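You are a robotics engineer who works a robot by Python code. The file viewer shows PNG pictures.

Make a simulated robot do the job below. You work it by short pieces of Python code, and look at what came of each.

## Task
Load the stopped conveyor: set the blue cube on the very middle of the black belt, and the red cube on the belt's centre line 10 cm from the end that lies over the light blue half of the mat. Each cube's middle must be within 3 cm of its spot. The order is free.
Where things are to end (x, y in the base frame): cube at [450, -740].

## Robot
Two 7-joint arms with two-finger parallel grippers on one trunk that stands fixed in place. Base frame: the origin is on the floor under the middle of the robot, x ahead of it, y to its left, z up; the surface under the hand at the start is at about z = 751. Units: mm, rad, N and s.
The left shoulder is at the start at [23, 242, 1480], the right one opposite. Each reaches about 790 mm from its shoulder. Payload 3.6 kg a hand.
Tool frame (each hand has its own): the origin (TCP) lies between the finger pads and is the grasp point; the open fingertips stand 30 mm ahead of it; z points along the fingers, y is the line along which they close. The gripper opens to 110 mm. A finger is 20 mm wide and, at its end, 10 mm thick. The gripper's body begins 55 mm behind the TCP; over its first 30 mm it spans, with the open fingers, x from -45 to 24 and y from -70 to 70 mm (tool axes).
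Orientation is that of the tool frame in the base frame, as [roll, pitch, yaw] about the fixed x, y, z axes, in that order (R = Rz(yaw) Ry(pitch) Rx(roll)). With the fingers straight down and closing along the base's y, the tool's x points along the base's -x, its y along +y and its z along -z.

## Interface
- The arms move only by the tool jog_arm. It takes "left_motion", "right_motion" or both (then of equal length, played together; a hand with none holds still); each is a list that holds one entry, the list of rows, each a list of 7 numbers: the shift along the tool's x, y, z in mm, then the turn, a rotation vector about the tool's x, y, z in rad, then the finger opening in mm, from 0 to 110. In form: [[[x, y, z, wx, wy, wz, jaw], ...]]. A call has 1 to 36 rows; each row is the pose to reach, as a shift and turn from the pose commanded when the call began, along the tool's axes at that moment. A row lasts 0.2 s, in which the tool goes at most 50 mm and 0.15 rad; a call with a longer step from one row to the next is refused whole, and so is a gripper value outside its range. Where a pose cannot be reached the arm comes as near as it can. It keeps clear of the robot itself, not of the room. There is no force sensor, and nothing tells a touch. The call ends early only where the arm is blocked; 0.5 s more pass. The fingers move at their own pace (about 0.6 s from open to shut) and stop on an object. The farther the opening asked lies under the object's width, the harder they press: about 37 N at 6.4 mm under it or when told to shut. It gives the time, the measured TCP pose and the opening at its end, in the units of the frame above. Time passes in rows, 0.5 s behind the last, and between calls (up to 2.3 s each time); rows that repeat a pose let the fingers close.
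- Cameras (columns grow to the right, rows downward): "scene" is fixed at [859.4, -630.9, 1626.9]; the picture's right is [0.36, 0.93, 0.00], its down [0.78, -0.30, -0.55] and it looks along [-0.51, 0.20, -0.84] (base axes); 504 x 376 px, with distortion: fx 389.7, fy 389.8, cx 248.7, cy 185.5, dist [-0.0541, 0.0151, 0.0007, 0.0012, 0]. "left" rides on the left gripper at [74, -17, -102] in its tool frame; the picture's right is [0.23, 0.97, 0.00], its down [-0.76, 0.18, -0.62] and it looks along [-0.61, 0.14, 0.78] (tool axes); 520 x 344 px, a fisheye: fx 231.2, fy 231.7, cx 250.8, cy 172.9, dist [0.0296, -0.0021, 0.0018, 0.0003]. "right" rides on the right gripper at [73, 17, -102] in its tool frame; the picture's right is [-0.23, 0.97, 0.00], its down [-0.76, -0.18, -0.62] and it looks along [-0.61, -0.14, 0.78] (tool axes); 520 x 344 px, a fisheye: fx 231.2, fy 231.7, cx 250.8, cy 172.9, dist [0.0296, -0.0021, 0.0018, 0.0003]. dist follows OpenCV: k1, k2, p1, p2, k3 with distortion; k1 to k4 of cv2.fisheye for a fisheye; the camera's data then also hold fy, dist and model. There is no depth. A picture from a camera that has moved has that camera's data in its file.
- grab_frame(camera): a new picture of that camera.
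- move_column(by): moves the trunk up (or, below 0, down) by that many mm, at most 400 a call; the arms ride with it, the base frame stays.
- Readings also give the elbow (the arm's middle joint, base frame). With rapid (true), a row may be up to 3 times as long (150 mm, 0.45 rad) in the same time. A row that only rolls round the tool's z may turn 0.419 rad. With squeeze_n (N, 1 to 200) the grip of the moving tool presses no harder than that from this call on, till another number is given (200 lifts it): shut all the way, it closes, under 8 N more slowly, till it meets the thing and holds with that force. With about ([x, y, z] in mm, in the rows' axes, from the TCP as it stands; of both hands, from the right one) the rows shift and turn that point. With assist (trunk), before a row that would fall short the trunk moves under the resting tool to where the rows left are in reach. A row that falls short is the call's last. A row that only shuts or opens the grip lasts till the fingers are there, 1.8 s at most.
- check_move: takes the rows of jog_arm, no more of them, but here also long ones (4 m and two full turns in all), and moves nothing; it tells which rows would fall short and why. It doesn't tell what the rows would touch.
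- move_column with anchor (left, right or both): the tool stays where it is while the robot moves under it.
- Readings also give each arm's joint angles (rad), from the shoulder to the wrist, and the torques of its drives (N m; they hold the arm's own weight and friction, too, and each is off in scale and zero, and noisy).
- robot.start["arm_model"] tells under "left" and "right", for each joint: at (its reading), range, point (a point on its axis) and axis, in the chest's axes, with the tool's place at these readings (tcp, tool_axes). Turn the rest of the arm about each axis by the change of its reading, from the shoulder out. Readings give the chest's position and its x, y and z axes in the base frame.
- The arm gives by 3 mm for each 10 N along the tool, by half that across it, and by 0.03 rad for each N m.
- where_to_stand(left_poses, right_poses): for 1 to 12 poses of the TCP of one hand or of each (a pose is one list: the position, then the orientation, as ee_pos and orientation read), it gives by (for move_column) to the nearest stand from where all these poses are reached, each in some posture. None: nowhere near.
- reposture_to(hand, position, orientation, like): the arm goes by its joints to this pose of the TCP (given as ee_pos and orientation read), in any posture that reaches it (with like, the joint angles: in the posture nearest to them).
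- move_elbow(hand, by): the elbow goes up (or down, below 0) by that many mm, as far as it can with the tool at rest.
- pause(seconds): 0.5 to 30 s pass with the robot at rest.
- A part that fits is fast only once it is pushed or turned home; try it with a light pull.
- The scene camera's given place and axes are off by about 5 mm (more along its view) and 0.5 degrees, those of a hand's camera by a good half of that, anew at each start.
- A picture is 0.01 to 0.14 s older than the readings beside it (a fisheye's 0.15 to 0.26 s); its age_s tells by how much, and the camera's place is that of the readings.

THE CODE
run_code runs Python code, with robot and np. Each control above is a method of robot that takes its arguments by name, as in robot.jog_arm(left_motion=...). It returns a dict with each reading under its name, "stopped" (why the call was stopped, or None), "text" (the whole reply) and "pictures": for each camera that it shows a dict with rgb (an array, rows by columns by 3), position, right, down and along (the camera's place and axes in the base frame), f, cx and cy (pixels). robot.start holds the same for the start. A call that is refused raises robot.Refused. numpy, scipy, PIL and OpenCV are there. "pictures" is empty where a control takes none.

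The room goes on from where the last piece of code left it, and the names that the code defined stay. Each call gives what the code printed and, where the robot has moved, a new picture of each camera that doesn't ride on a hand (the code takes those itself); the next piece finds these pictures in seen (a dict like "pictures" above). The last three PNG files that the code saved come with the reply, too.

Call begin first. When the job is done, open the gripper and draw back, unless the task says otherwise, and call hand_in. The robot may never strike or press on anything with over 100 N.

Request:
begin()

```text
The code runs in /workdir/runs/start0.
t: 0.0
left_ee_pos: [285.0, -19.7, 1047.0]
left_orientation: [-3.141, -0.001, 3.141]
left_width: 110.0
left_joint angles: [0.202, -0.066, -0.855, 1.691, 1.005, -2.381, 1.78]
left_joint torques: [7.71, -6.06, 0.91, 5.73, 0.03, 0.01, -0.04]
left_elbow: [100.3, 199.5, 1180.7]
right_ee_pos: [354.2, -382.7, 1063.5]
right_orientation: [-3.14, -0.002, -3.139]
right_width: 110.0
right_joint angles: [0.429, 1.087, -0.846, 1.77, 1.518, -1.581, 1.028]
right_joint torques: [9.36, 9.53, 5.73, 2.74, 0.17, 0.13, -0.16]
right_elbow: [107.4, -507.8, 1337.2]
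trunk travel left (down, up): [-593.0, 170.0]
chest position: [3.4, -0.5, 1480.5]
chest axes: [[1.0, 0.0, -0.0081], [0.0, 1.0, 0.0002], [0.0081, -0.0002, 1.0]]
at 0 s; pictures: scene
```

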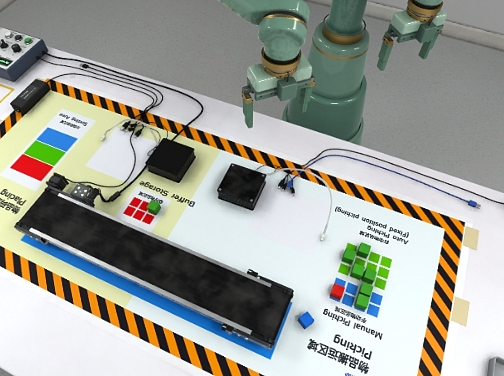

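```python
from PIL import Image
import cv2
print(robot.start.keys())
print(robot.start['arm_model'])
def save(p,name,s=2,crop=None):
    im=Image.fromarray(np.asarray(p['rgb']).astype(np.uint8))
    if crop: im=im.crop(crop)
    im=im.resize((int(im.width*s),int(im.height*s)),Image.LANCZOS); im.save(name)
S=robot.start['pictures']['scene']
print({k:v for k,v in S.items() if k!='rgb'})
save(S,'s.png',3)
r=robot.grab_frame(camera='right'); R0=r['pictures']['right']; save(R0,'r.png')
print({k:v for k,v in R0.items() if k!='rgb'})
l=robot.grab_frame(camera='left'); L0=l['pictures']['left']; save(L0,'l.png')
print(r.keys())
```

```text
dict_keys(['stopped', 'text', 't', 'left_ee_pos', 'left_orientation', 'left_width', 'left_joint angles', 'left_joint torques', 'left_elbow', 'right_ee_pos', 'right_orientation', 'right_width', 'right_joint angles', 'right_joint torques', 'right_elbow', 'trunk travel left (down, up)', 'chest position', 'chest axes', 'pictures', 'arm_model'])
{'left': {'at': [0.20298, -0.06597, -0.85486, 1.69122, 1.00479, -2.38028, 1.77989], 'range': [[-1.15192, 2.96706], [-0.40143, 2.56563], [-2.56563, 2.56563], [0.03491, 2.51327], [-2.86234, 2.86234], [-2.86234, 2.86234], [-3.00197, 3.00197]], 'point': [[19.6, 174.0, 0.2], [19.6, 242.0, 0.2], [38.5, 235.8, -91.3], [100.9, 199.4, -299.4], [164.6, 126.8, -299.7], [282.9, -18.0, -241.4], [283.4, -18.0, -296.4]], 'axis': [[0.0, -1.0, 0.0002], [0.9794, 0.0, 0.2019], [-0.2014, 0.0661, 0.9773], [-0.7476, -0.655, -0.1098], [-0.604, 0.7393, -0.2975], [-0.851, 0.1798, 0.4934], [-0.008, 0.0001, 1.0]], 'slides': [False, False, False, False, False, False, False], 'tcp': [284.4, -18.0, -431.4], 'tool_axes': [[-1.0, -0.0001, -0.008], [-0.0001, 1.0, -0.0001], [0.008, -0.0001, -1.0]]}, 'right': {'at': [0.429, 1.08717, -0.84579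, 1.77029, 1.51756, -1.58127, 1.028], 'range': [[-1.15192, 2.96706], [-0.40143, 2.56563], [-2.56563, 2.56563], [0.03491, 2.51327], [-2.86234, 2.86234], [-2.86234, 2.86234], [-3.00197, 3.00197]], 'point': [[19.6, -173.4, 0.3], [19.6, -241.4, 0.3], [37.7, -324.3, -39.3], [105.6, -507.5, -141.1], [192.1, -483.2, -176.8], [353.3, -382.0, -223.1], [353.7, -382.1, -278.1]], 'axis': [[0.0, -1.0, 0.0002], [-0.9093, -0.0001, -0.4162], [0.1935, -0.8854, -0.4226], [0.4362, -0.3082, 0.8454], [0.823, 0.5165, -0.2364], [0.7463, -0.4467, -0.4935], [0.0081, -0.0015, -1.0]], 'slides': [False, False, False, False, False, False, False], 'tcp': [354.8, -382.3, -413.1], 'tool_axes': [[-1.0, -0.0018, -0.0081], [-0.0018, 1.0, -0.0015], [0.0081, -0.0015, -1.0]]}}
{'position': array([ 859.4, -630.9, 1626.9]), 'right': array([0.3602, 0.9329, 0.    ]), 'down': array([ 0.7795, -0.301 , -0.5494]), 'along': array([-0.5125,  0.1979, -0.8355]), 'f': 389.7, 'cx': 248.7, 'cy': 185.5, 'fy': 389.8, 'dist': array([-0.0541,  0.0151,  0.0007,  0.0012,  0.    ]), 'model': 'radial', 'age_s': 0.07}
{'position': array([ 280.8, -365.7, 1165. ]), 'right': array([ 0.2237,  0.9747, -0.0016]), 'down': array([ 0.7623, -0.174 ,  0.6234]), 'along': array([ 0.6074, -0.1406, -0.7818]), 'f': 231.2, 'cx': 250.8, 'cy': 172.9, 'fy': 231.7, 'dist': array([ 0.0296, -0.0021,  0.0018,  0.0003]), 'model': 'fisheye', 'age_s': 0.212}
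dict_keys(['stopped', 'text', 'taken', 'pictures'])
at 0 s; pictures: s.png, r.png, l.png
```

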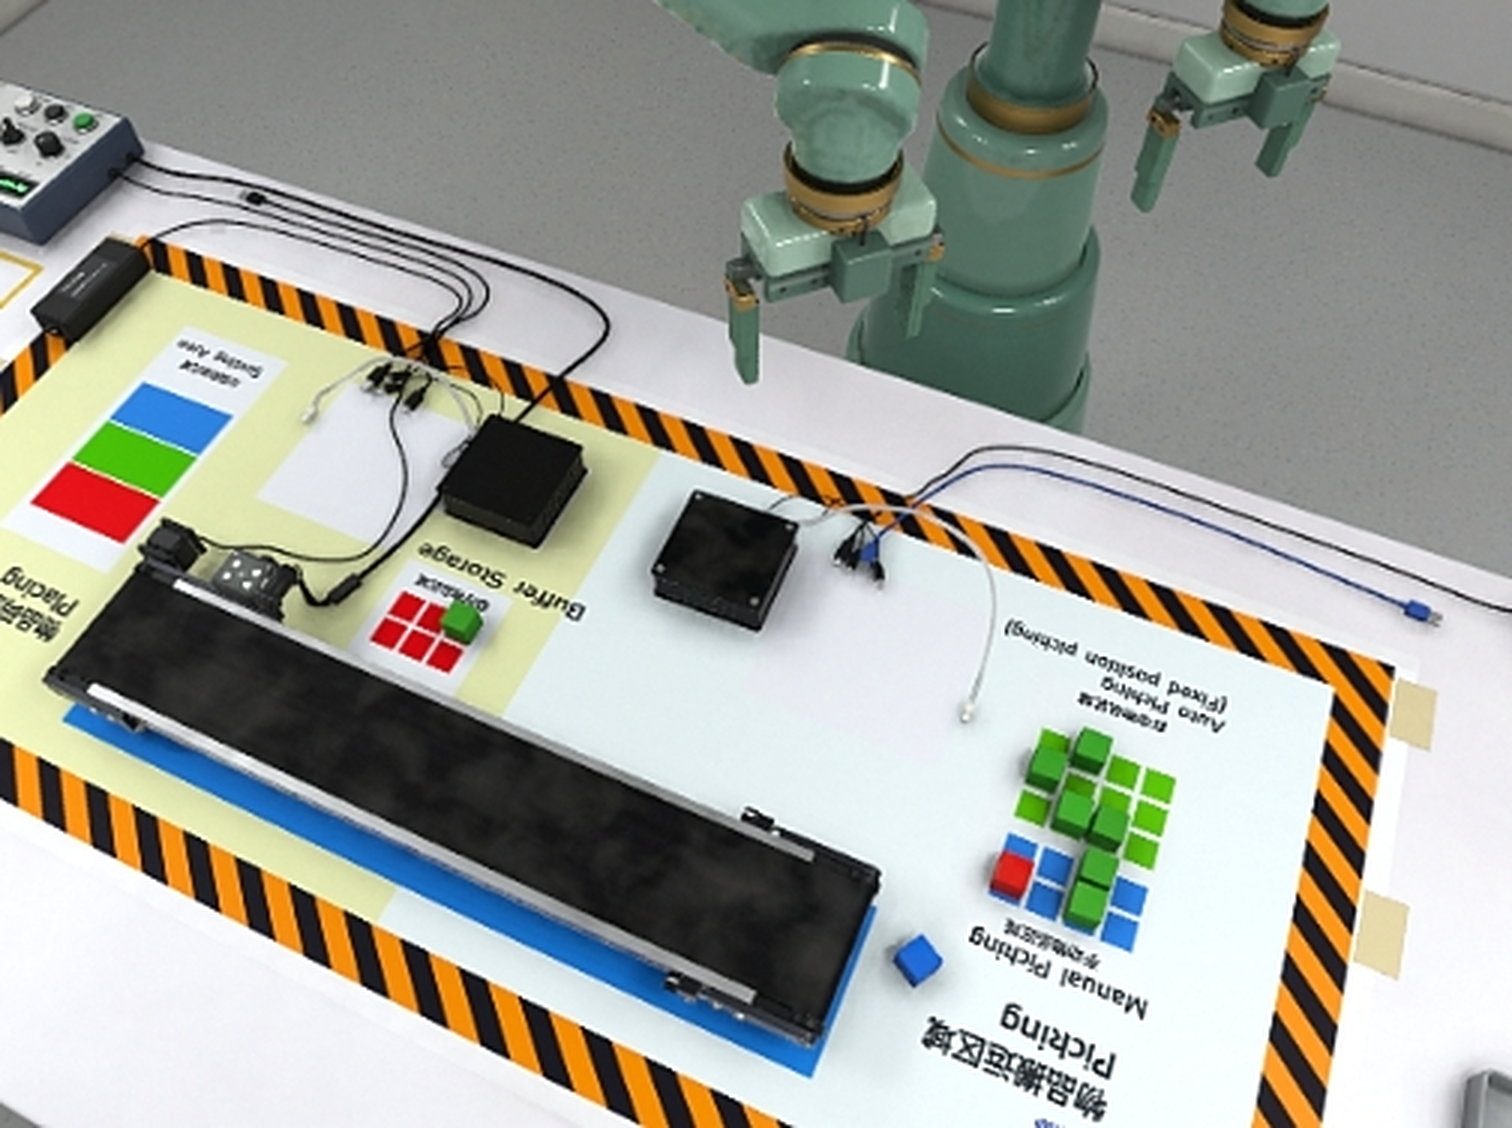

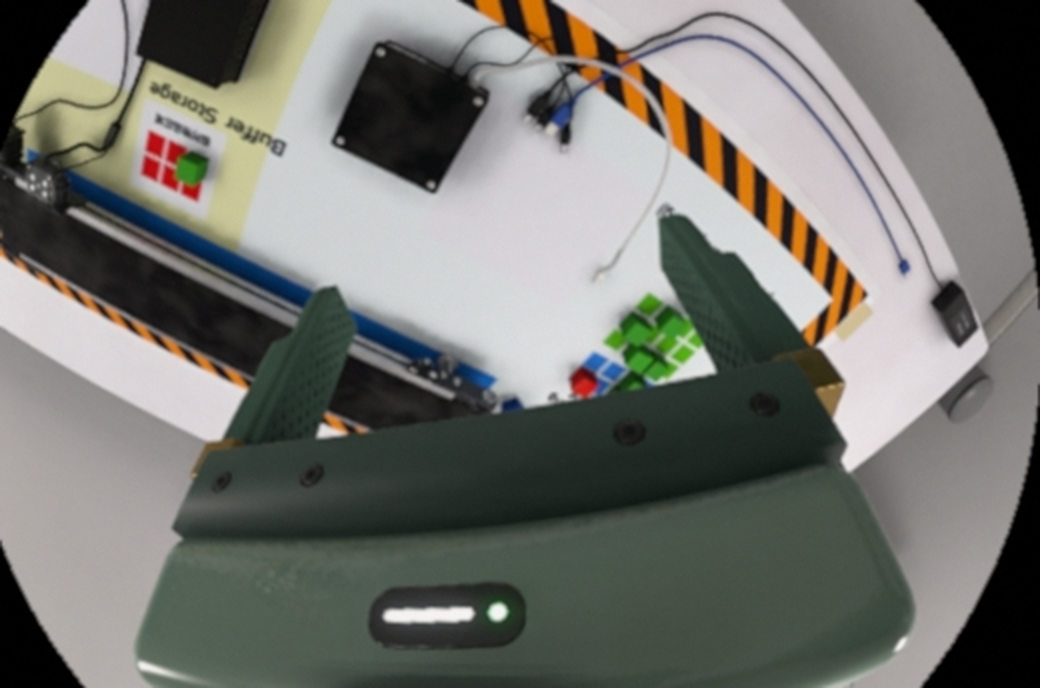

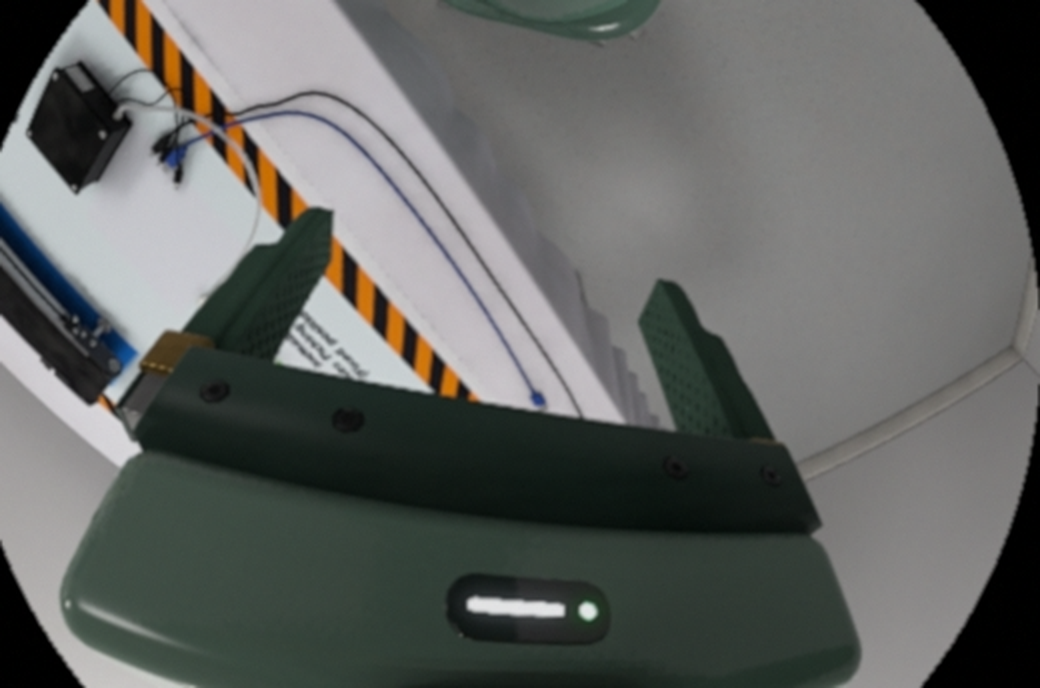

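```python
from scipy.spatial.transform import Rotation as Rot
def ray(p,u,v):
    K=np.array([[p['f'],0,p['cx']],[0,p['fy'],p['cy']],[0,0,1.]])
    pt=np.array([[[u,v]]],float)
    if p['model']=='fisheye': n=cv2.fisheye.undistortPoints(pt,K,np.array(p['dist'],float))[0,0]
    else: n=cv2.undistortPoints(pt,K,np.array(p['dist'],float))[0,0]
    d=n[0]*np.array(p['right'])+n[1]*np.array(p['down'])+np.array(p['along'])
    return np.array(p['position'],float),d/np.linalg.norm(d)
def onz(p,u,v,z):
    o,d=ray(p,u,v); return o+d*(z-o[2])/d[2]
def proj(p,X):
    X=np.atleast_2d(np.array(X,float))-p['position']
    c=np.stack([X@p['right'],X@p['down'],X@p['along']],1)
    K=np.array([[p['f'],0,p['cx']],[0,p['fy'],p['cy']],[0,0,1.]])
    if p['model']=='fisheye': q,_=cv2.fisheye.projectPoints(c[None],np.zeros(3),np.zeros(3),K,np.array(p['dist'],float))
    else: q,_=cv2.projectPoints(c,np.zeros(3),np.zeros(3),K,np.array(p['dist'],float))
    return q.reshape(-1,2)
def tri(obs):
    A=np.zeros((3,3));b=np.zeros(3);rs=[]
    for p,u,v in obs:
        o,d=ray(p,u,v);M=np.eye(3)-np.outer(d,d);A+=M;b+=M@o;rs.append((o,M))
    X=np.linalg.solve(A,b)
    return X,[round(float(np.linalg.norm(M@(X-o))),1) for o,M in rs]
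np.set_printoptions(precision=1,suppress=True)
def s3(u,v): return (u+.5)/3-.5,(v+.5)/3-.5
def s2(u,v): return (u+.5)/2-.5,(v+.5)/2-.5
print('blue',onz(S,*s3(918,955),776))
print('red',onz(S,*s3(1013,868),776), tri([(S,*s3(1012,874)),(R0,*s2(583,382))]))
print('green',tri([(S,*s3(462,622)),(R0,*s2(191,168))]))
for z in (751,790,810):
    print(z,[onz(S,*s3(*q),z) for q in [(145,570),(55,675),(873,885),(815,1025)]])
save(S,'a.png',6,(200,220,400,370))
save(S,'b.png',6,(0,150,200,300))
```

```text
blue [ 698.9 -438.   776. ]
red [ 667.  -344.3  776. ] (array([ 667.5, -350.1,  766.5]), [6.0, 6.0])
green (array([ 305.1, -679.6,  770.9]), [3.3, 3.3])
751 [array([ 138.3, -936.3,  751. ]), array([  220.4, -1020.4,   751. ]), array([ 634.3, -441.5,  751. ]), array([ 712.3, -522.3,  751. ])]
790 [array([ 170.4, -922.7,  790. ]), array([  248.9, -1003.1,   790. ]), array([ 644.3, -449.9,  790. ]), array([ 718.8, -527.1,  790. ])]
810 [array([ 186.9, -915.7,  810. ]), array([ 263.5, -994.2,  810. ]), array([ 649.5, -454.3,  810. ]), array([ 722.2, -529.6,  810. ])]
at 0 s; pictures: a.png, b.png
```

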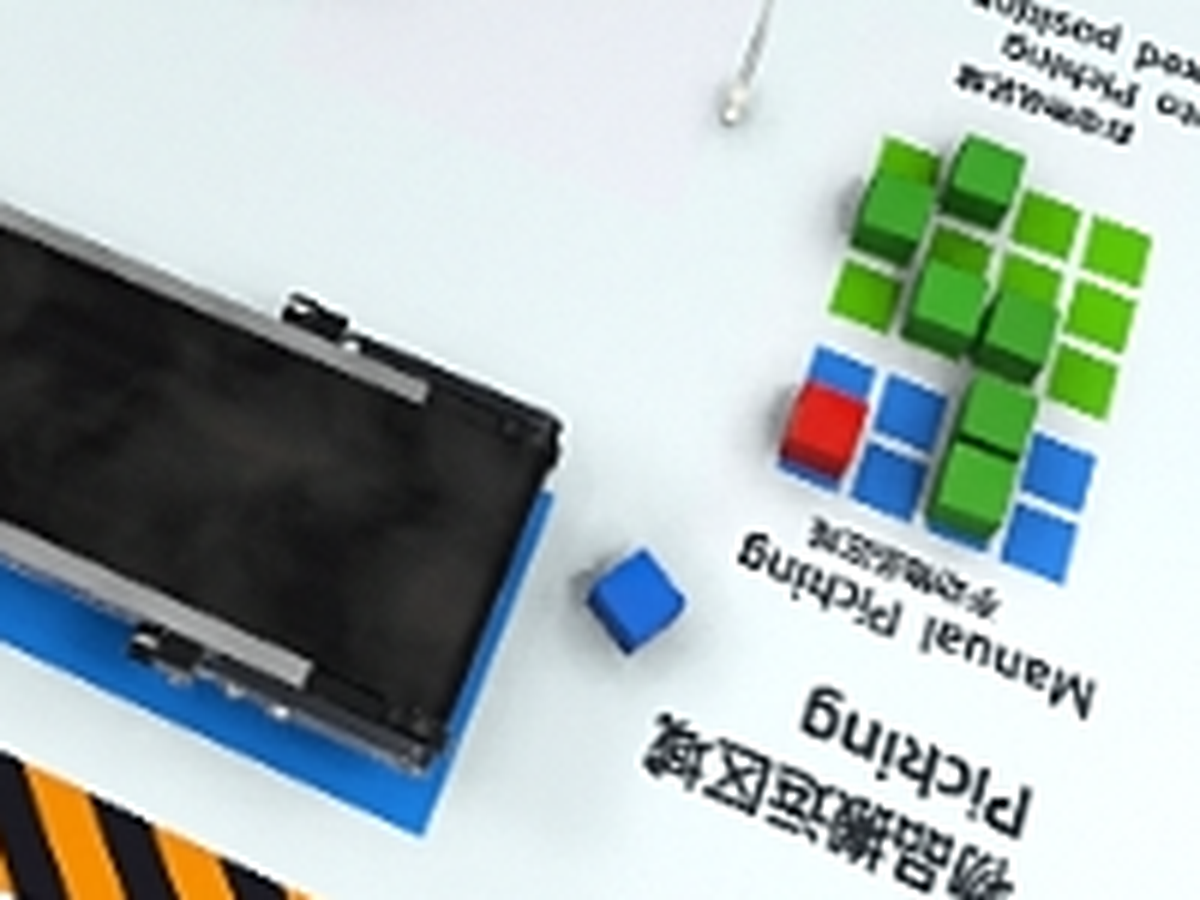

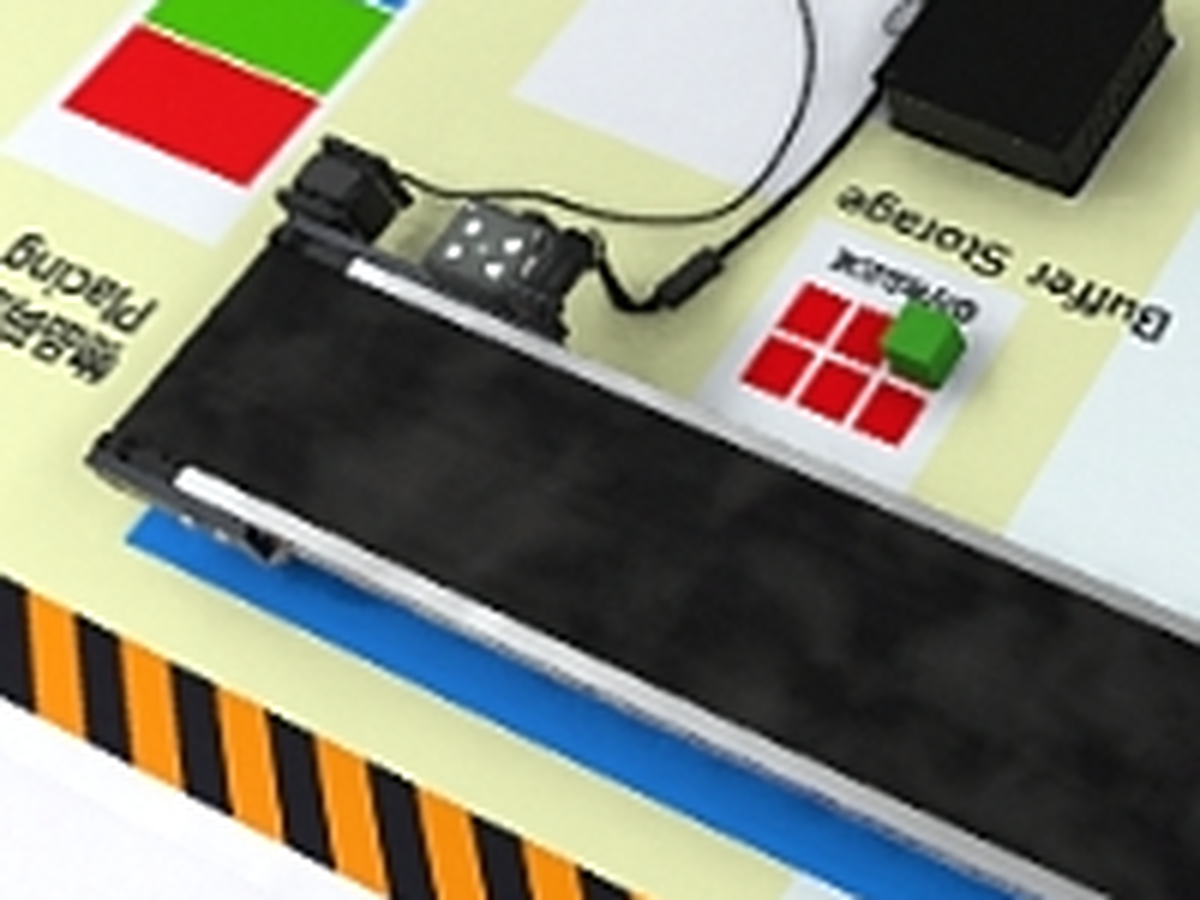

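```python
def c6(u,v,o=(200,220)): return (u+.5)/6-.5+o[0],(v+.5)/6-.5+o[1]
for nm,qs in [('blue',[(643,548),(686,600),(632,640),(588,594)]),('red',[(806,385),(868,403),(846,456),(783,436)])]:
    P=np.array([onz(S,*c6(*q),776) for q in qs]); print(nm,P,P.mean(0))
    for i in range(4):
        d=P[(i+1)%4]-P[i]; print(' ',np.linalg.norm(d).round(1),np.degrees(np.arctan2(d[1],d[0])).round(1))
def pose(x,y,z,yawdeg): return [x,y,z,np.pi,0,np.pi+np.radians(yawdeg)]
for yw in (0,-45,45,-90):
  for ps in ([pose(700,-440,785,yw),pose(700,-440,900,yw)],[pose(667,-347,785,yw),pose(667,-347,900,yw)],[pose(450,-740,840,yw),pose(450,-740,920,yw)]):
    print(yw,ps[0][:3],robot.where_to_stand(right_poses=ps)['text'])
```

```text
blue [[ 686.1 -429.2  776. ]
 [ 708.4 -422.9  776. ]
 [ 714.  -446.9  776. ]
 [ 693.8 -454.7  776. ]] [ 700.6 -438.4  776. ]
  23.2 15.8
  24.6 -76.8
  21.7 -159.1
  26.6 106.8
red [[ 653.4 -345.8  776. ]
 [ 668.1 -327.4  776. ]
 [ 682.9 -344.7  776. ]
 [ 667.6 -362.9  776. ]] [ 668.  -345.2  776. ]
  23.5 51.4
  22.8 -49.3
  23.8 -129.9
  22.3 129.8
0 [700, -440, 785] by: None
0 [667, -347, 785] by: -500.0
0 [450, -740, 840] by: None
-45 [700, -440, 785] by: None
-45 [667, -347, 785] by: -500.0
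-45 [450, -740, 840] by: None
45 [700, -440, 785] by: None
45 [667, -347, 785] by: -500.0
45 [450, -740, 840] by: None
-90 [700, -440, 785] by: None
-90 [667, -347, 785] by: -500.0
-90 [450, -740, 840] by: None
at 0 s; pictures: scene
```

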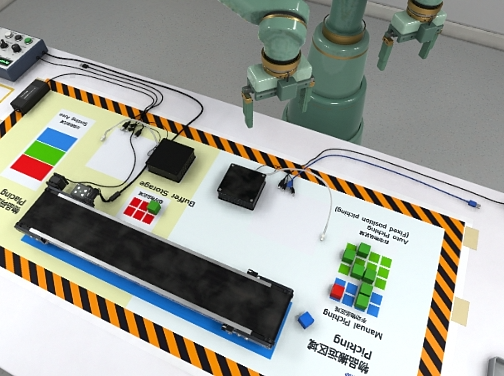

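```python
def Rtool(az,tilt):
    # fingers down, leaning so that the tips point outward toward azimuth az; closing axis horizontal
    R0=np.array([[-1,0,0],[0,1,0],[0,0,-1.]])
    return Rot.from_euler('z',az,degrees=True).as_matrix()@Rot.from_euler('y',-tilt,degrees=True).as_matrix()@R0
def P6(p,R): return [float(a) for a in p]+[float(a) for a in Rot.from_matrix(R).as_euler('xyz')]
print(Rtool(0,30)[:,2])
for tilt in (15,25,35,45):
  for nm,p,az in [('blue',(700,-440,780),16),('red',(667,-347,780),-45),('mid',(450,-740,840),-45),('rp',(615,-563,840),-45)]:
    R=Rtool(az,tilt)
    print(tilt,nm,robot.where_to_stand(right_poses=[P6(p,R),P6(np.array(p)+[0,0,100],R)])['text'])
```

```text
[ 0.5  0.  -0.9]
15 blue by: -500.0
15 red by: -500.0
15 mid by: -500.0
15 rp by: -500.0
25 blue by: -500.0
25 red by: -500.0
25 mid by: -500.0
25 rp by: -500.0
35 blue by: -500.0
35 red by: -500.0
35 mid by: -500.0
35 rp by: -500.0
45 blue by: -500.0
45 red by: -400.0
45 mid by: -400.0
45 rp by: -400.0
at 0 s; pictures: scene
```

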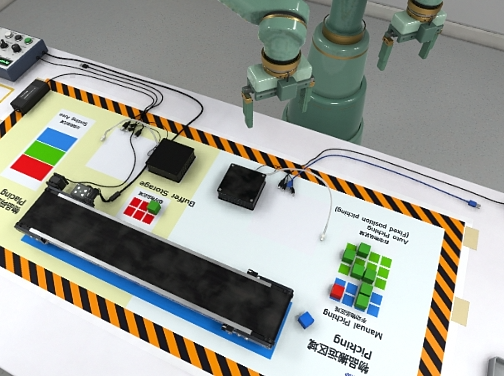

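```python
print('edge',[onz(S,*s3(*q),751) for q in [(150,143),(700,315),(1085,435),(1500,570)]])
print('boxes',[onz(S,*s3(*q),790) for q in [(725,545),(515,470)]])
ST={}
def show(r):
    ST.update({k:v for k,v in r.items() if k!='pictures'})
    print('stopped',r['stopped'])
    for k in ('t','right_ee_pos','right_width','right_elbow','left_ee_pos','left_elbow','chest position','trunk travel left (down, up)'): print(' ',k,r.get(k))
    print('  ori',[round(a,3) for a in r['right_orientation']],'q',list(r['right_joint angles']),'tq',list(r['right_joint torques']))
r=robot.move_column(by=-150,anchor='both'); show(r); print(r['text'])
```

```text
edge [array([-493.7, -879. ,  751. ]), array([  22.4, -360.4,  751. ]), array([307.4, -67.4, 751. ]), array([580.4, 208.8, 751. ])]
boxes [array([ 327.1, -445.8,  790. ]), array([ 182.1, -594.4,  790. ])]
stopped None
  t 0.6
  right_ee_pos [354.4, -382.9, 1063.4]
  right_width 110.0
  right_elbow [105.9, -508.7, 1336.9]
  left_ee_pos [284.7, -19.8, 1047.4]
  left_elbow [97.7, 198.6, 1175.3]
  chest position [3.6, -0.8, 1478.3]
  trunk travel left (down, up) [-587.0, 176.0]
  ori [3.142, -0.002, -3.139] q [0.431, 1.093, -0.843, 1.777, 1.525, -1.588, 1.033] tq [9.45, 8.89, 5.87, 2.4, 0.09, 0.18, -0.22]
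t: 0.6
left_ee_pos: [284.7, -19.8, 1047.4]
left_orientation: [-3.141, -0.001, 3.141]
left_width: 110.0
left_joint angles: [0.199, -0.072, -0.848, 1.702, 1.014, -2.403, 1.789]
left_joint torques: [7.96, -5.58, 0.69, 5.39, -0.13, 0.13, -0.09]
left_elbow: [97.7, 198.6, 1175.3]
left hand out of reach, approached as far as the arm can: row 1
right_ee_pos: [354.4, -382.9, 1063.4]
right_orientation: [3.142, -0.002, -3.139]
right_width: 110.0
right_joint angles: [0.431, 1.093, -0.843, 1.777, 1.525, -1.588, 1.033]
right_joint torques: [9.45, 8.89, 5.87, 2.4, 0.09, 0.18, -0.22]
right_elbow: [105.9, -508.7, 1336.9]
trunk travel left (down, up): [-587.0, 176.0]
chest position: [3.6, -0.8, 1478.3]
chest axes: [[1.0, 0.0, -0.0085], [0.0, 1.0, 0.0003], [0.0085, -0.0003, 1.0]]
at 1 s; pictures: scene
```

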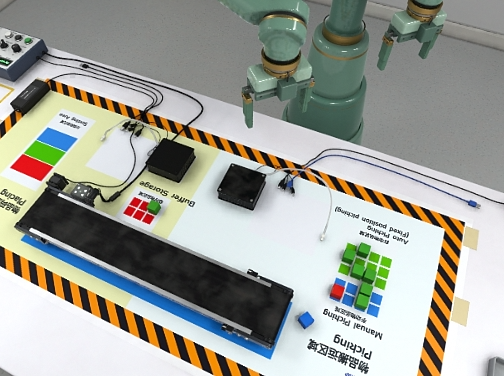

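```python
def cur(h='right'):
    return np.array(ST[h+'_ee_pos'],float),Rot.from_euler('xyz',ST[h+'_orientation']).as_matrix()
def rows_to(p,R,jaw,h='right',step=35,astep=0.11,hold=0,ease=False):
    p0,R0=cur(h)
    if R is None: R=R0
    d=R0.T@(np.array(p,float)-p0); w=Rot.from_matrix(R0.T@R).as_rotvec()
    n=int(max(1,np.ceil(np.linalg.norm(d)/step),np.ceil(np.linalg.norm(w)/astep)))
    rows=[[float(a) for a in list(d*i/n)+list(w*i/n)+[jaw]] for i in range(1,n+1)]
    return rows+[rows[-1]]*hold
def go(p,R,jaw,h='right',step=35,astep=0.11,hold=1,**kw):
    rows=rows_to(p,R,jaw,h,step,astep,hold)
    r=robot.jog_arm(**{h+'_motion':[rows]},**kw); show(r)
    for ln in r['text'].split('\n'):
        if not ln.startswith(('left_','right_','t:','trunk travel','chest')): print('  >>',ln)
    return r
def chk(p,R,jaw,h='right',step=35,astep=0.11):
    r=robot.check_move(**{h+'_motion':[rows_to(p,R,jaw,h,step,astep)]}); print(r['text']); return r
chk([270,280,1060],None,110,'left')
```

```text
every row is in reach
at 1 s; pictures: scene
```

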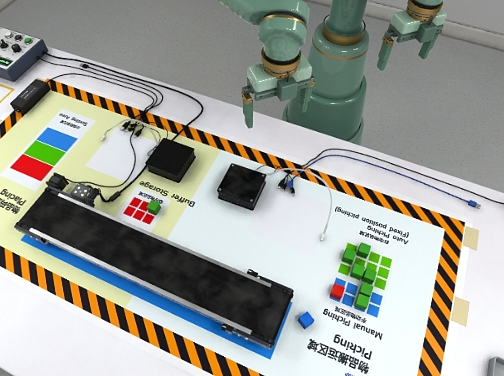

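```python
go([270,280,1060],None,110,'left')
L=robot.grab_frame(camera='left')['pictures']['left']; save(L,'l.png')
chk([480,-430,1063],Rtool(-15,25),110)
```

```text
stopped None
  t 3.1
  right_ee_pos [354.5, -383.0, 1063.0]
  right_width 110.0
  right_elbow [109.2, -510.5, 1331.8]
  left_ee_pos [269.2, 279.8, 1059.1]
  left_elbow [13.0, 409.1, 1212.0]
  chest position [4.8, -0.7, 1473.1]
  trunk travel left (down, up) [-587.0, 176.0]
  ori [3.142, -0.002, -3.139] q [0.435, 1.096, -0.843, 1.784, 1.531, -1.593, 1.037] tq [9.49, 9.52, 5.82, 2.72, 0.17, 0.15, -0.19]
  >> left joints allow a turn about the tool's z of: [4.363, -2.094]
every row is in reach
at 3 s; pictures: scene, l.png
```

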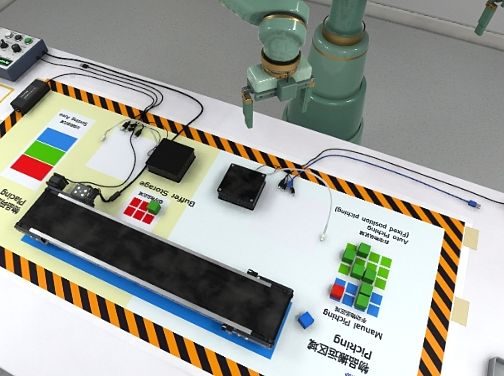

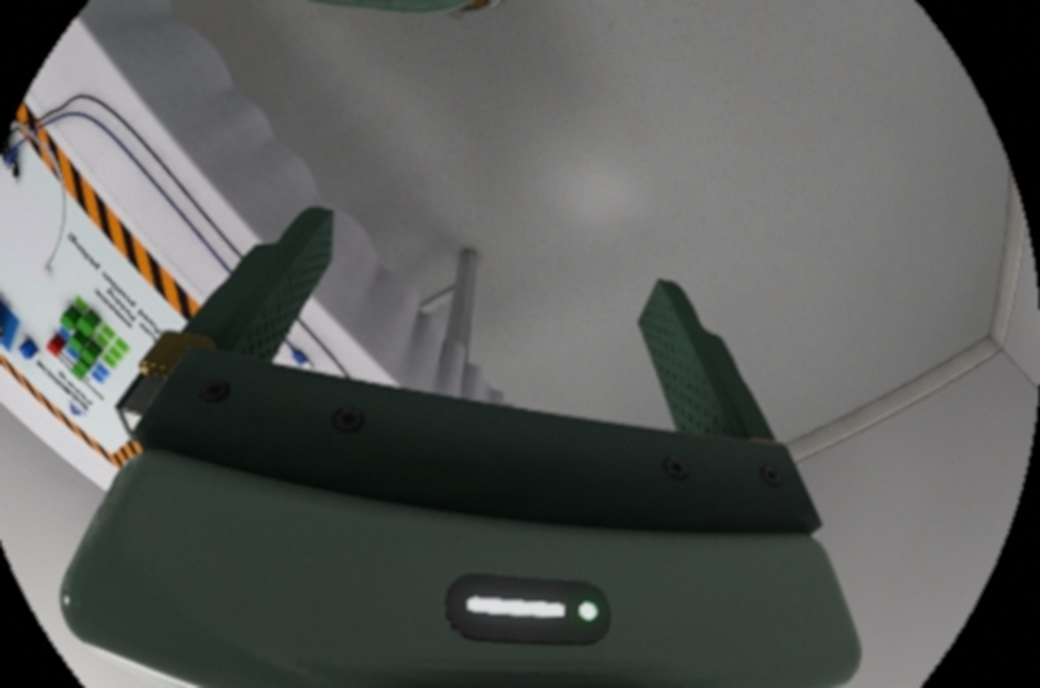

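```python
go([500,-450,1063],Rtool(-15,25),110)
R1=robot.grab_frame(camera='right')['pictures']['right']; save(R1,'r.png')
r=robot.move_column(by=-200,anchor='right'); show(r); print(r['chest axes'])
```

```text
stopped None
  t 4.7
  right_ee_pos [498.6, -450.7, 1063.4]
  right_width 110.0
  right_elbow [142.4, -475.2, 1305.8]
  left_ee_pos [269.0, 280.0, 1059.1]
  left_elbow [13.0, 409.1, 1212.0]
  chest position [4.0, 0.4, 1474.5]
  trunk travel left (down, up) [-587.0, 176.0]
  ori [3.14, 0.438, 2.879] q [0.52, 0.911, -0.724, 1.381, 1.103, -1.185, 0.937] tq [11.42, 9.35, 5.94, 3.37, -0.09, 0.44, -0.12]
  >> right joints allow a turn about the tool's z of: [4.538, -4.014]
stopped None
  t 8.2
  right_ee_pos [499.3, -450.6, 1063.7]
  right_width 110.0
  right_elbow [150.2, -525.1, 1188.7]
  left_ee_pos [270.7, 281.4, 858.8]
  left_elbow [78.2, 494.1, 1088.3]
  chest position [30.1, 0.9, 1274.0]
  trunk travel left (down, up) [-387.0, 376.0]
  ori [3.14, 0.438, 2.879] q [0.782, 1.19, -0.604, 1.805, 1.559, -1.71, 1.222] tq [10.26, 8.71, 6.51, 1.5, -0.18, 0.37, -0.21]
[[0.9967, 0.0, -0.0806], [0.0, 1.0, 0.0], [0.0806, 0.0, 0.9967]]
at 8 s; pictures: scene, r.png
```

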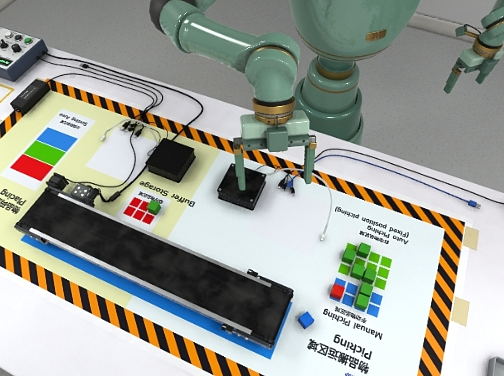

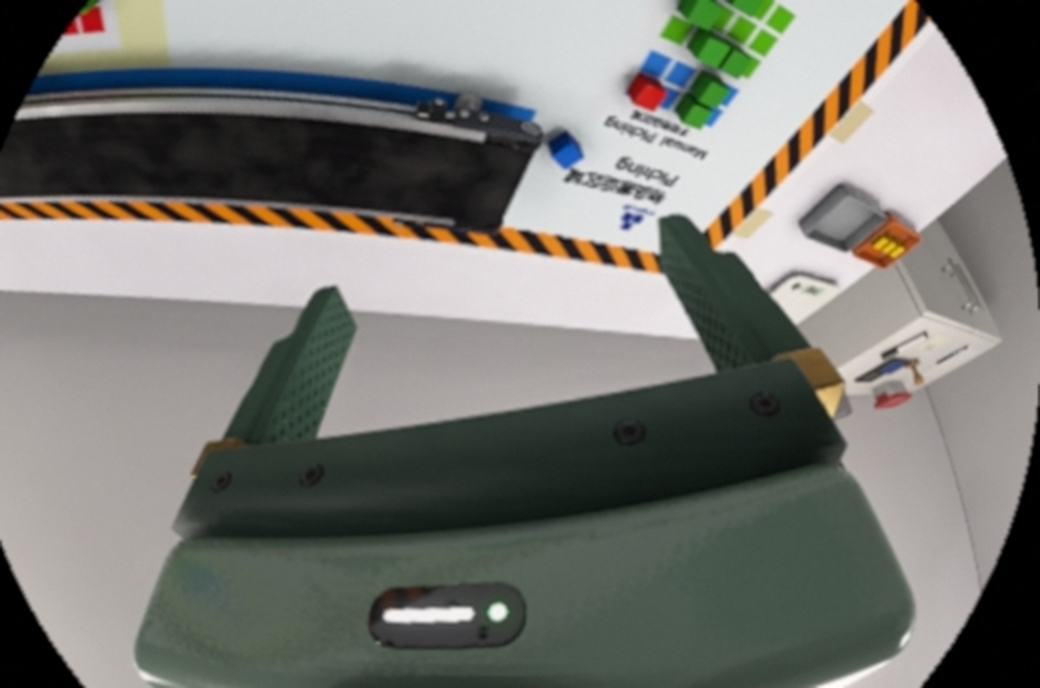

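```python
r=robot.move_column(by=-90); show(r); print(r['chest axes'])
r=robot.move_column(by=-90,anchor='right'); show(r); print(r['chest axes'])
S1=robot.grab_frame(camera='scene')['pictures']['scene']; save(S1,'s.png',3)
L=robot.grab_frame(camera='left')['pictures']['left']; save(L,'l.png')
R2=robot.grab_frame(camera='right')['pictures']['right']; save(R2,'r.png')
```

```text
stopped None
  t 9.8
  right_ee_pos [498.9, -449.8, 975.5]
  right_width 110.0
  right_elbow [153.9, -537.7, 1123.3]
  left_ee_pos [269.0, 280.6, 770.2]
  left_elbow [111.5, 511.7, 1031.4]
  chest position [52.1, 0.4, 1188.1]
  trunk travel left (down, up) [-297.0, 466.0]
  ori [-3.141, 0.437, 2.878] q [0.824, 1.297, -0.649, 1.897, 1.573, -1.628, 1.25] tq [9.55, 8.99, 6.65, 1.05, -0.19, 0.34, -0.18]
[[0.9891, 0.0, -0.147], [0.0, 1.0, 0.0], [0.147, 0.0, 0.9891]]
stopped None
  t 11.9
  right_ee_pos [498.9, -449.2, 971.9]
  right_width 110.0
  right_elbow [167.3, -547.5, 1066.2]
  left_ee_pos [269.5, 282.5, 678.4]
  left_elbow [128.2, 518.9, 948.6]
  chest position [88.0, 0.2, 1096.3]
  trunk travel left (down, up) [-207.0, 556.0]
  ori [3.141, 0.437, 2.877] q [1.059, 1.412, -0.562, 2.012, 1.869, -1.873, 1.367] tq [8.46, 8.49, 6.58, -0.16, -0.19, 0.28, -0.2]
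[[0.9707, 0.0, -0.2403], [0.0, 1.0, 0.0001], [0.2403, -0.0001, 0.9707]]
at 12 s; pictures: scene, s.png, l.png, r.png
```

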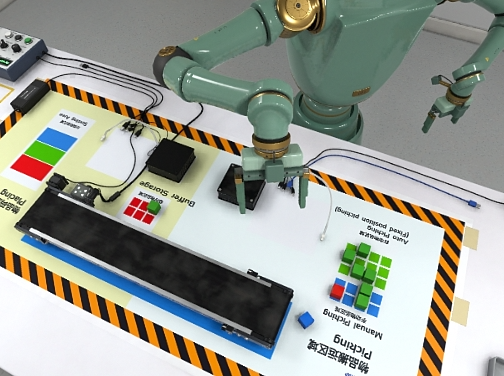

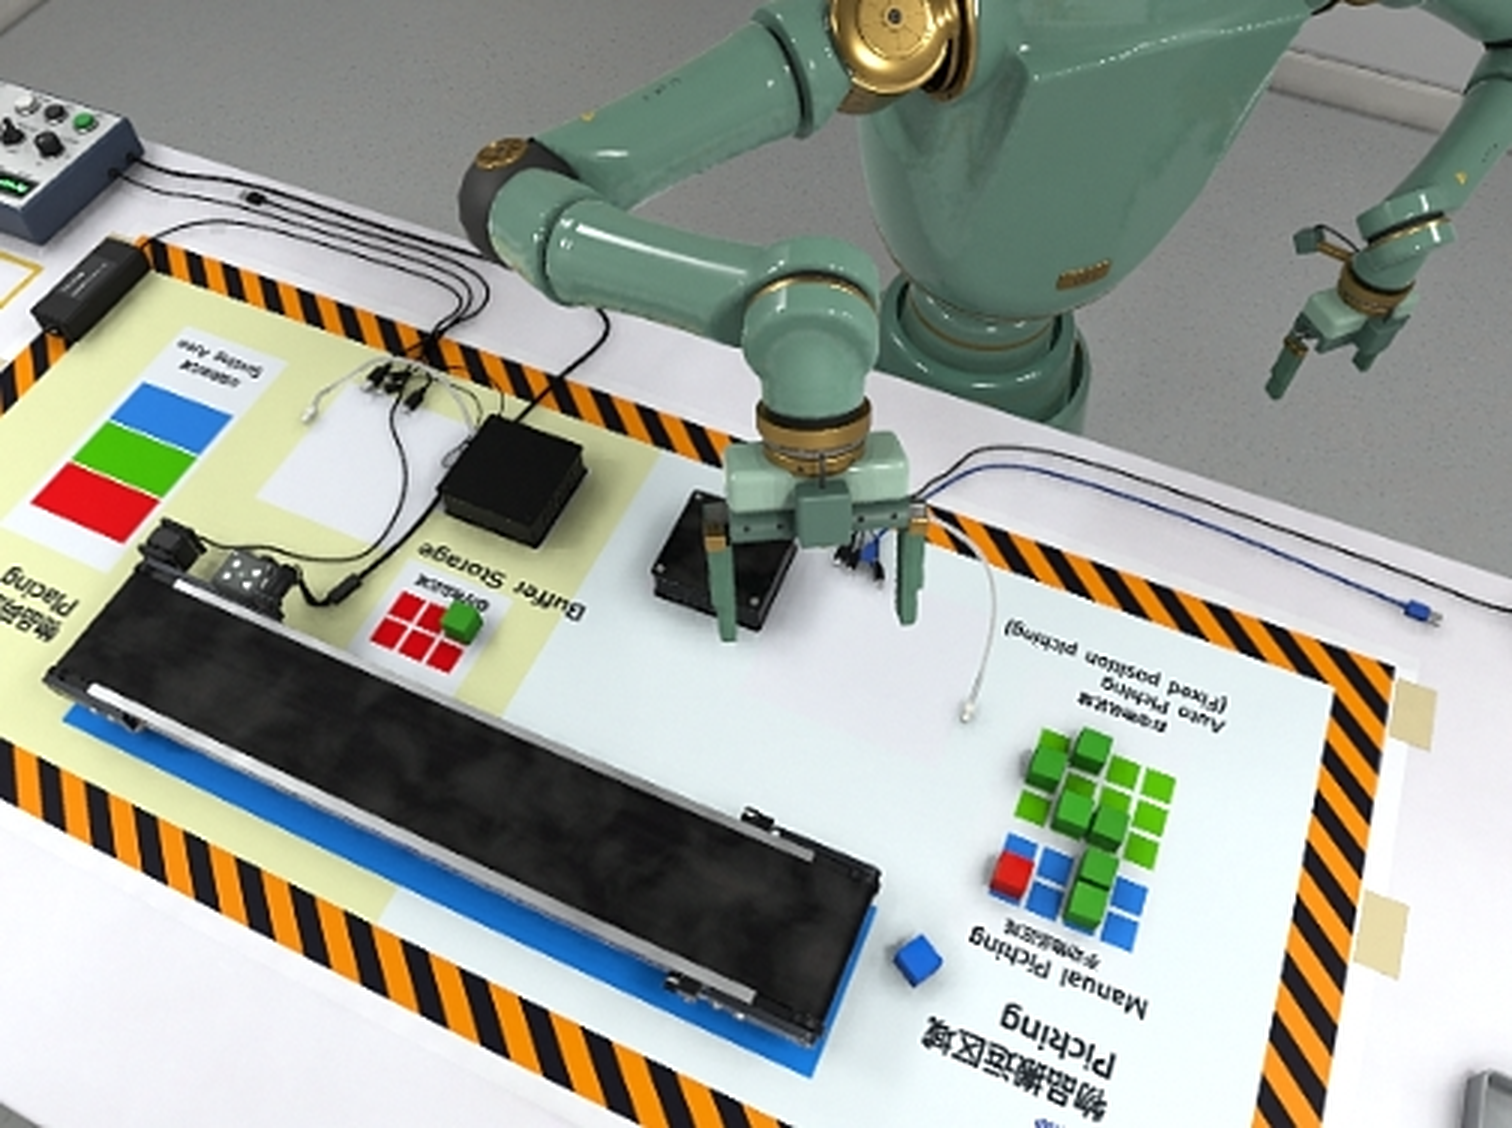

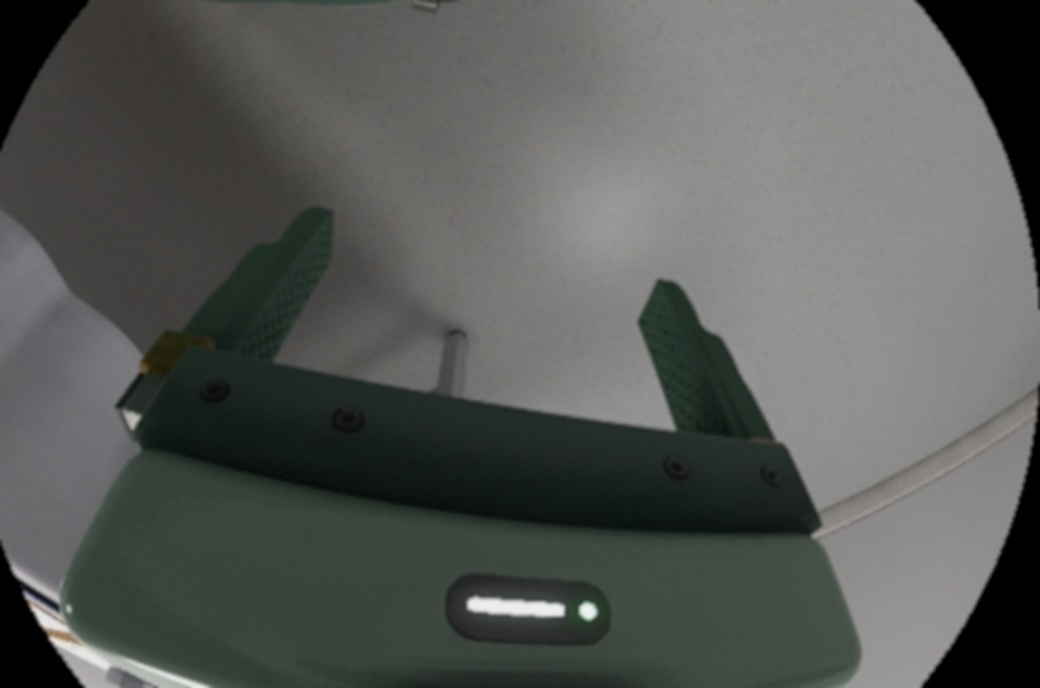

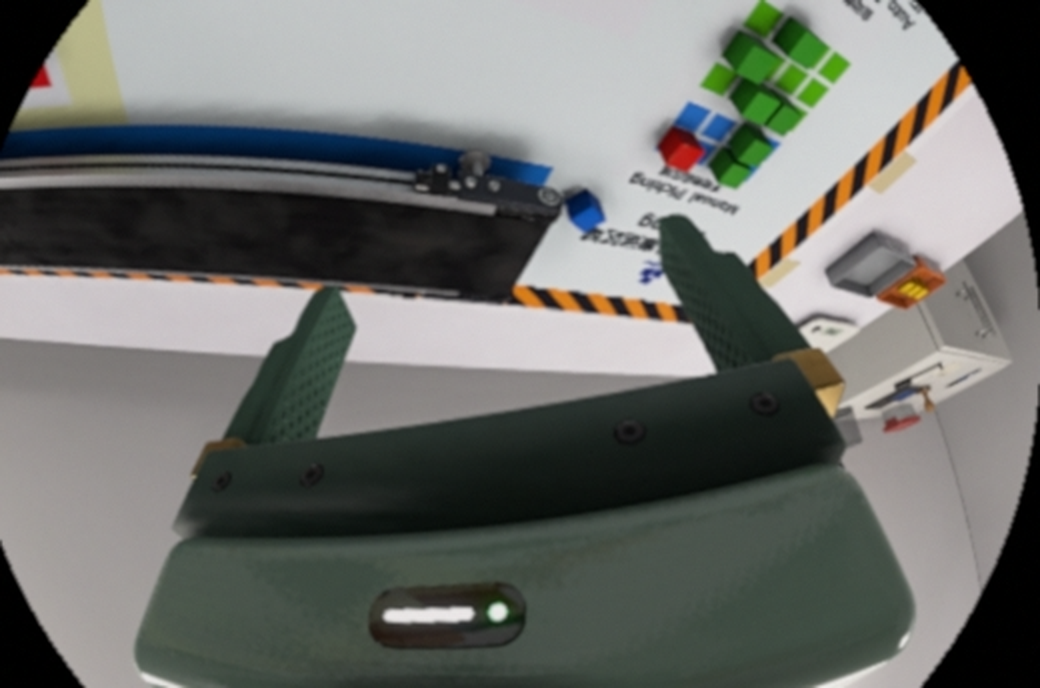

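```python
go([610,-450,960],Rtool(-15,20),110)
r=robot.move_column(by=-110,anchor='right'); show(r); print(r['chest axes'])
R3=robot.grab_frame(camera='right')['pictures']['right']; save(R3,'r.png')
```

```text
stopped None
  t 13.4
  right_ee_pos [611.1, -449.4, 963.8]
  right_width 110.0
  right_elbow [290.2, -485.6, 1023.9]
  left_ee_pos [269.6, 282.5, 678.2]
  left_elbow [128.2, 518.9, 948.6]
  chest position [88.1, 0.3, 1096.2]
  trunk travel left (down, up) [-207.0, 556.0]
  ori [3.141, 0.352, 2.88] q [1.339, 0.962, -0.668, 1.478, 1.775, -2.135, 1.253] tq [13.57, 5.11, 6.12, 2.41, -0.08, 0.31, -0.18]
  >> right joints allow a turn about the tool's z of: [1.745, -4.363]
stopped None
  t 15.8
  right_ee_pos [611.1, -449.5, 964.0]
  right_width 110.0
  right_elbow [327.0, -505.0, 970.8]
  left_ee_pos [268.9, 282.2, 567.5]
  left_elbow [148.9, 528.2, 849.2]
  chest position [136.9, -0.6, 985.5]
  trunk travel left (down, up) [-97.0, 666.0]
  ori [3.141, 0.355, 2.881] q [1.789, 1.065, -0.768, 1.574, 2.224, -2.513, 1.578] tq [12.39, 2.45, 6.02, 0.97, -0.09, 0.22, -0.2]
[[0.9249, 0.0, -0.3802], [0.0, 1.0, 0.0], [0.3802, 0.0, 0.9249]]
at 16 s; pictures: scene, r.png
```

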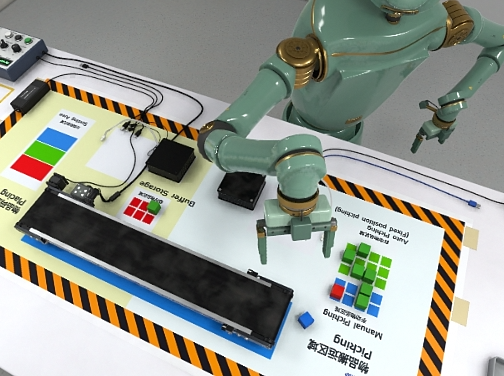

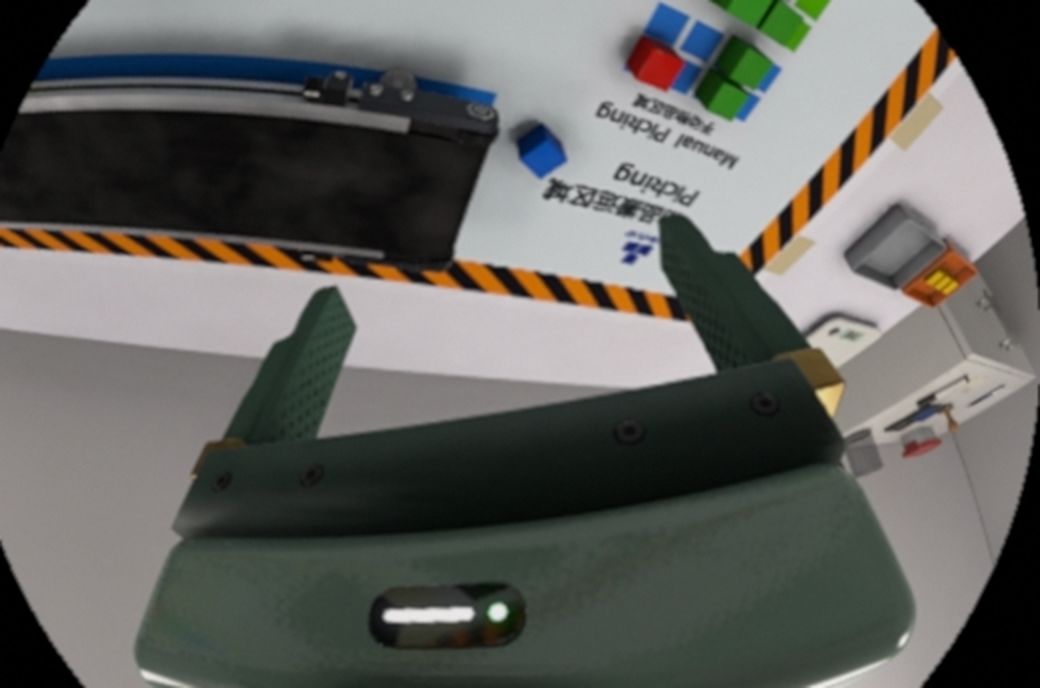

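```python
print('near rail end',tri([(S,*c6(428,390)),(R3,*s2(410,125)),(R2,*s2(496,211))]))
print('far rail end',tri([(S,*c6(310,675)),(R3,*s2(383,255)),(R2,*s2(459,293))]))
chk([480,-620,950],Rtool(-45,5),110)
```

```text
near rail end (array([ 613.8, -490.3,  815.2]), [4.8, 1.6, 4.3])
far rail end (array([ 688.7, -565.5,  812. ]), [5.6, 2.1, 4.1])
every row is in reach
at 16 s; pictures: scene
```

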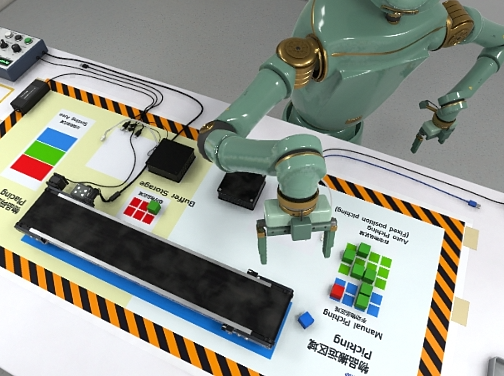

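```python
def snap(name=None,s=2):
    p=robot.grab_frame(camera='right')['pictures']['right']
    if name: save(p,name,s)
    return p
go([580,-560,930],Rtool(-30,5),110,hold=2); V1=snap('v1.png')
go([430,-700,930],Rtool(-40,5),110,hold=2); V2=snap('v2.png')
chk([280,-800,930],Rtool(-65,5),110)
```

```text
stopped None
  t 17.1
  right_ee_pos [581.6, -560.6, 929.2]
  right_width 110.0
  right_elbow [310.3, -516.2, 991.8]
  left_ee_pos [268.8, 282.3, 567.2]
  left_elbow [148.9, 528.2, 849.2]
  chest position [138.0, -0.3, 985.6]
  trunk travel left (down, up) [-97.0, 666.0]
  ori [-3.14, 0.082, 2.619] q [1.953, 1.134, -1.033, 1.155, 2.361, -2.609, 1.536] tq [12.58, 0.57, 5.17, 1.81, 0.06, 0.1, -0.12]
  >> right joints allow a turn about the tool's z of: [1.571, -4.712]
stopped None
  t 19.0
  right_ee_pos [424.6, -700.0, 932.1]
  right_width 110.0
  right_elbow [191.9, -554.4, 991.9]
  left_ee_pos [268.8, 282.1, 567.3]
  left_elbow [148.9, 528.2, 849.2]
  chest position [137.8, -0.6, 985.6]
  trunk travel left (down, up) [-97.0, 666.0]
  ori [3.138, 0.087, 2.444] q [1.906, 1.536, -0.981, 1.15, 2.363, -2.587, 1.297] tq [6.13, 1.19, 5.26, 1.63, 0.09, 0.23, -0.17]
  >> right joints allow a turn about the tool's z of: [1.571, -4.363]
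every row is in reach
at 19 s; pictures: scene, v1.png, v2.png
```

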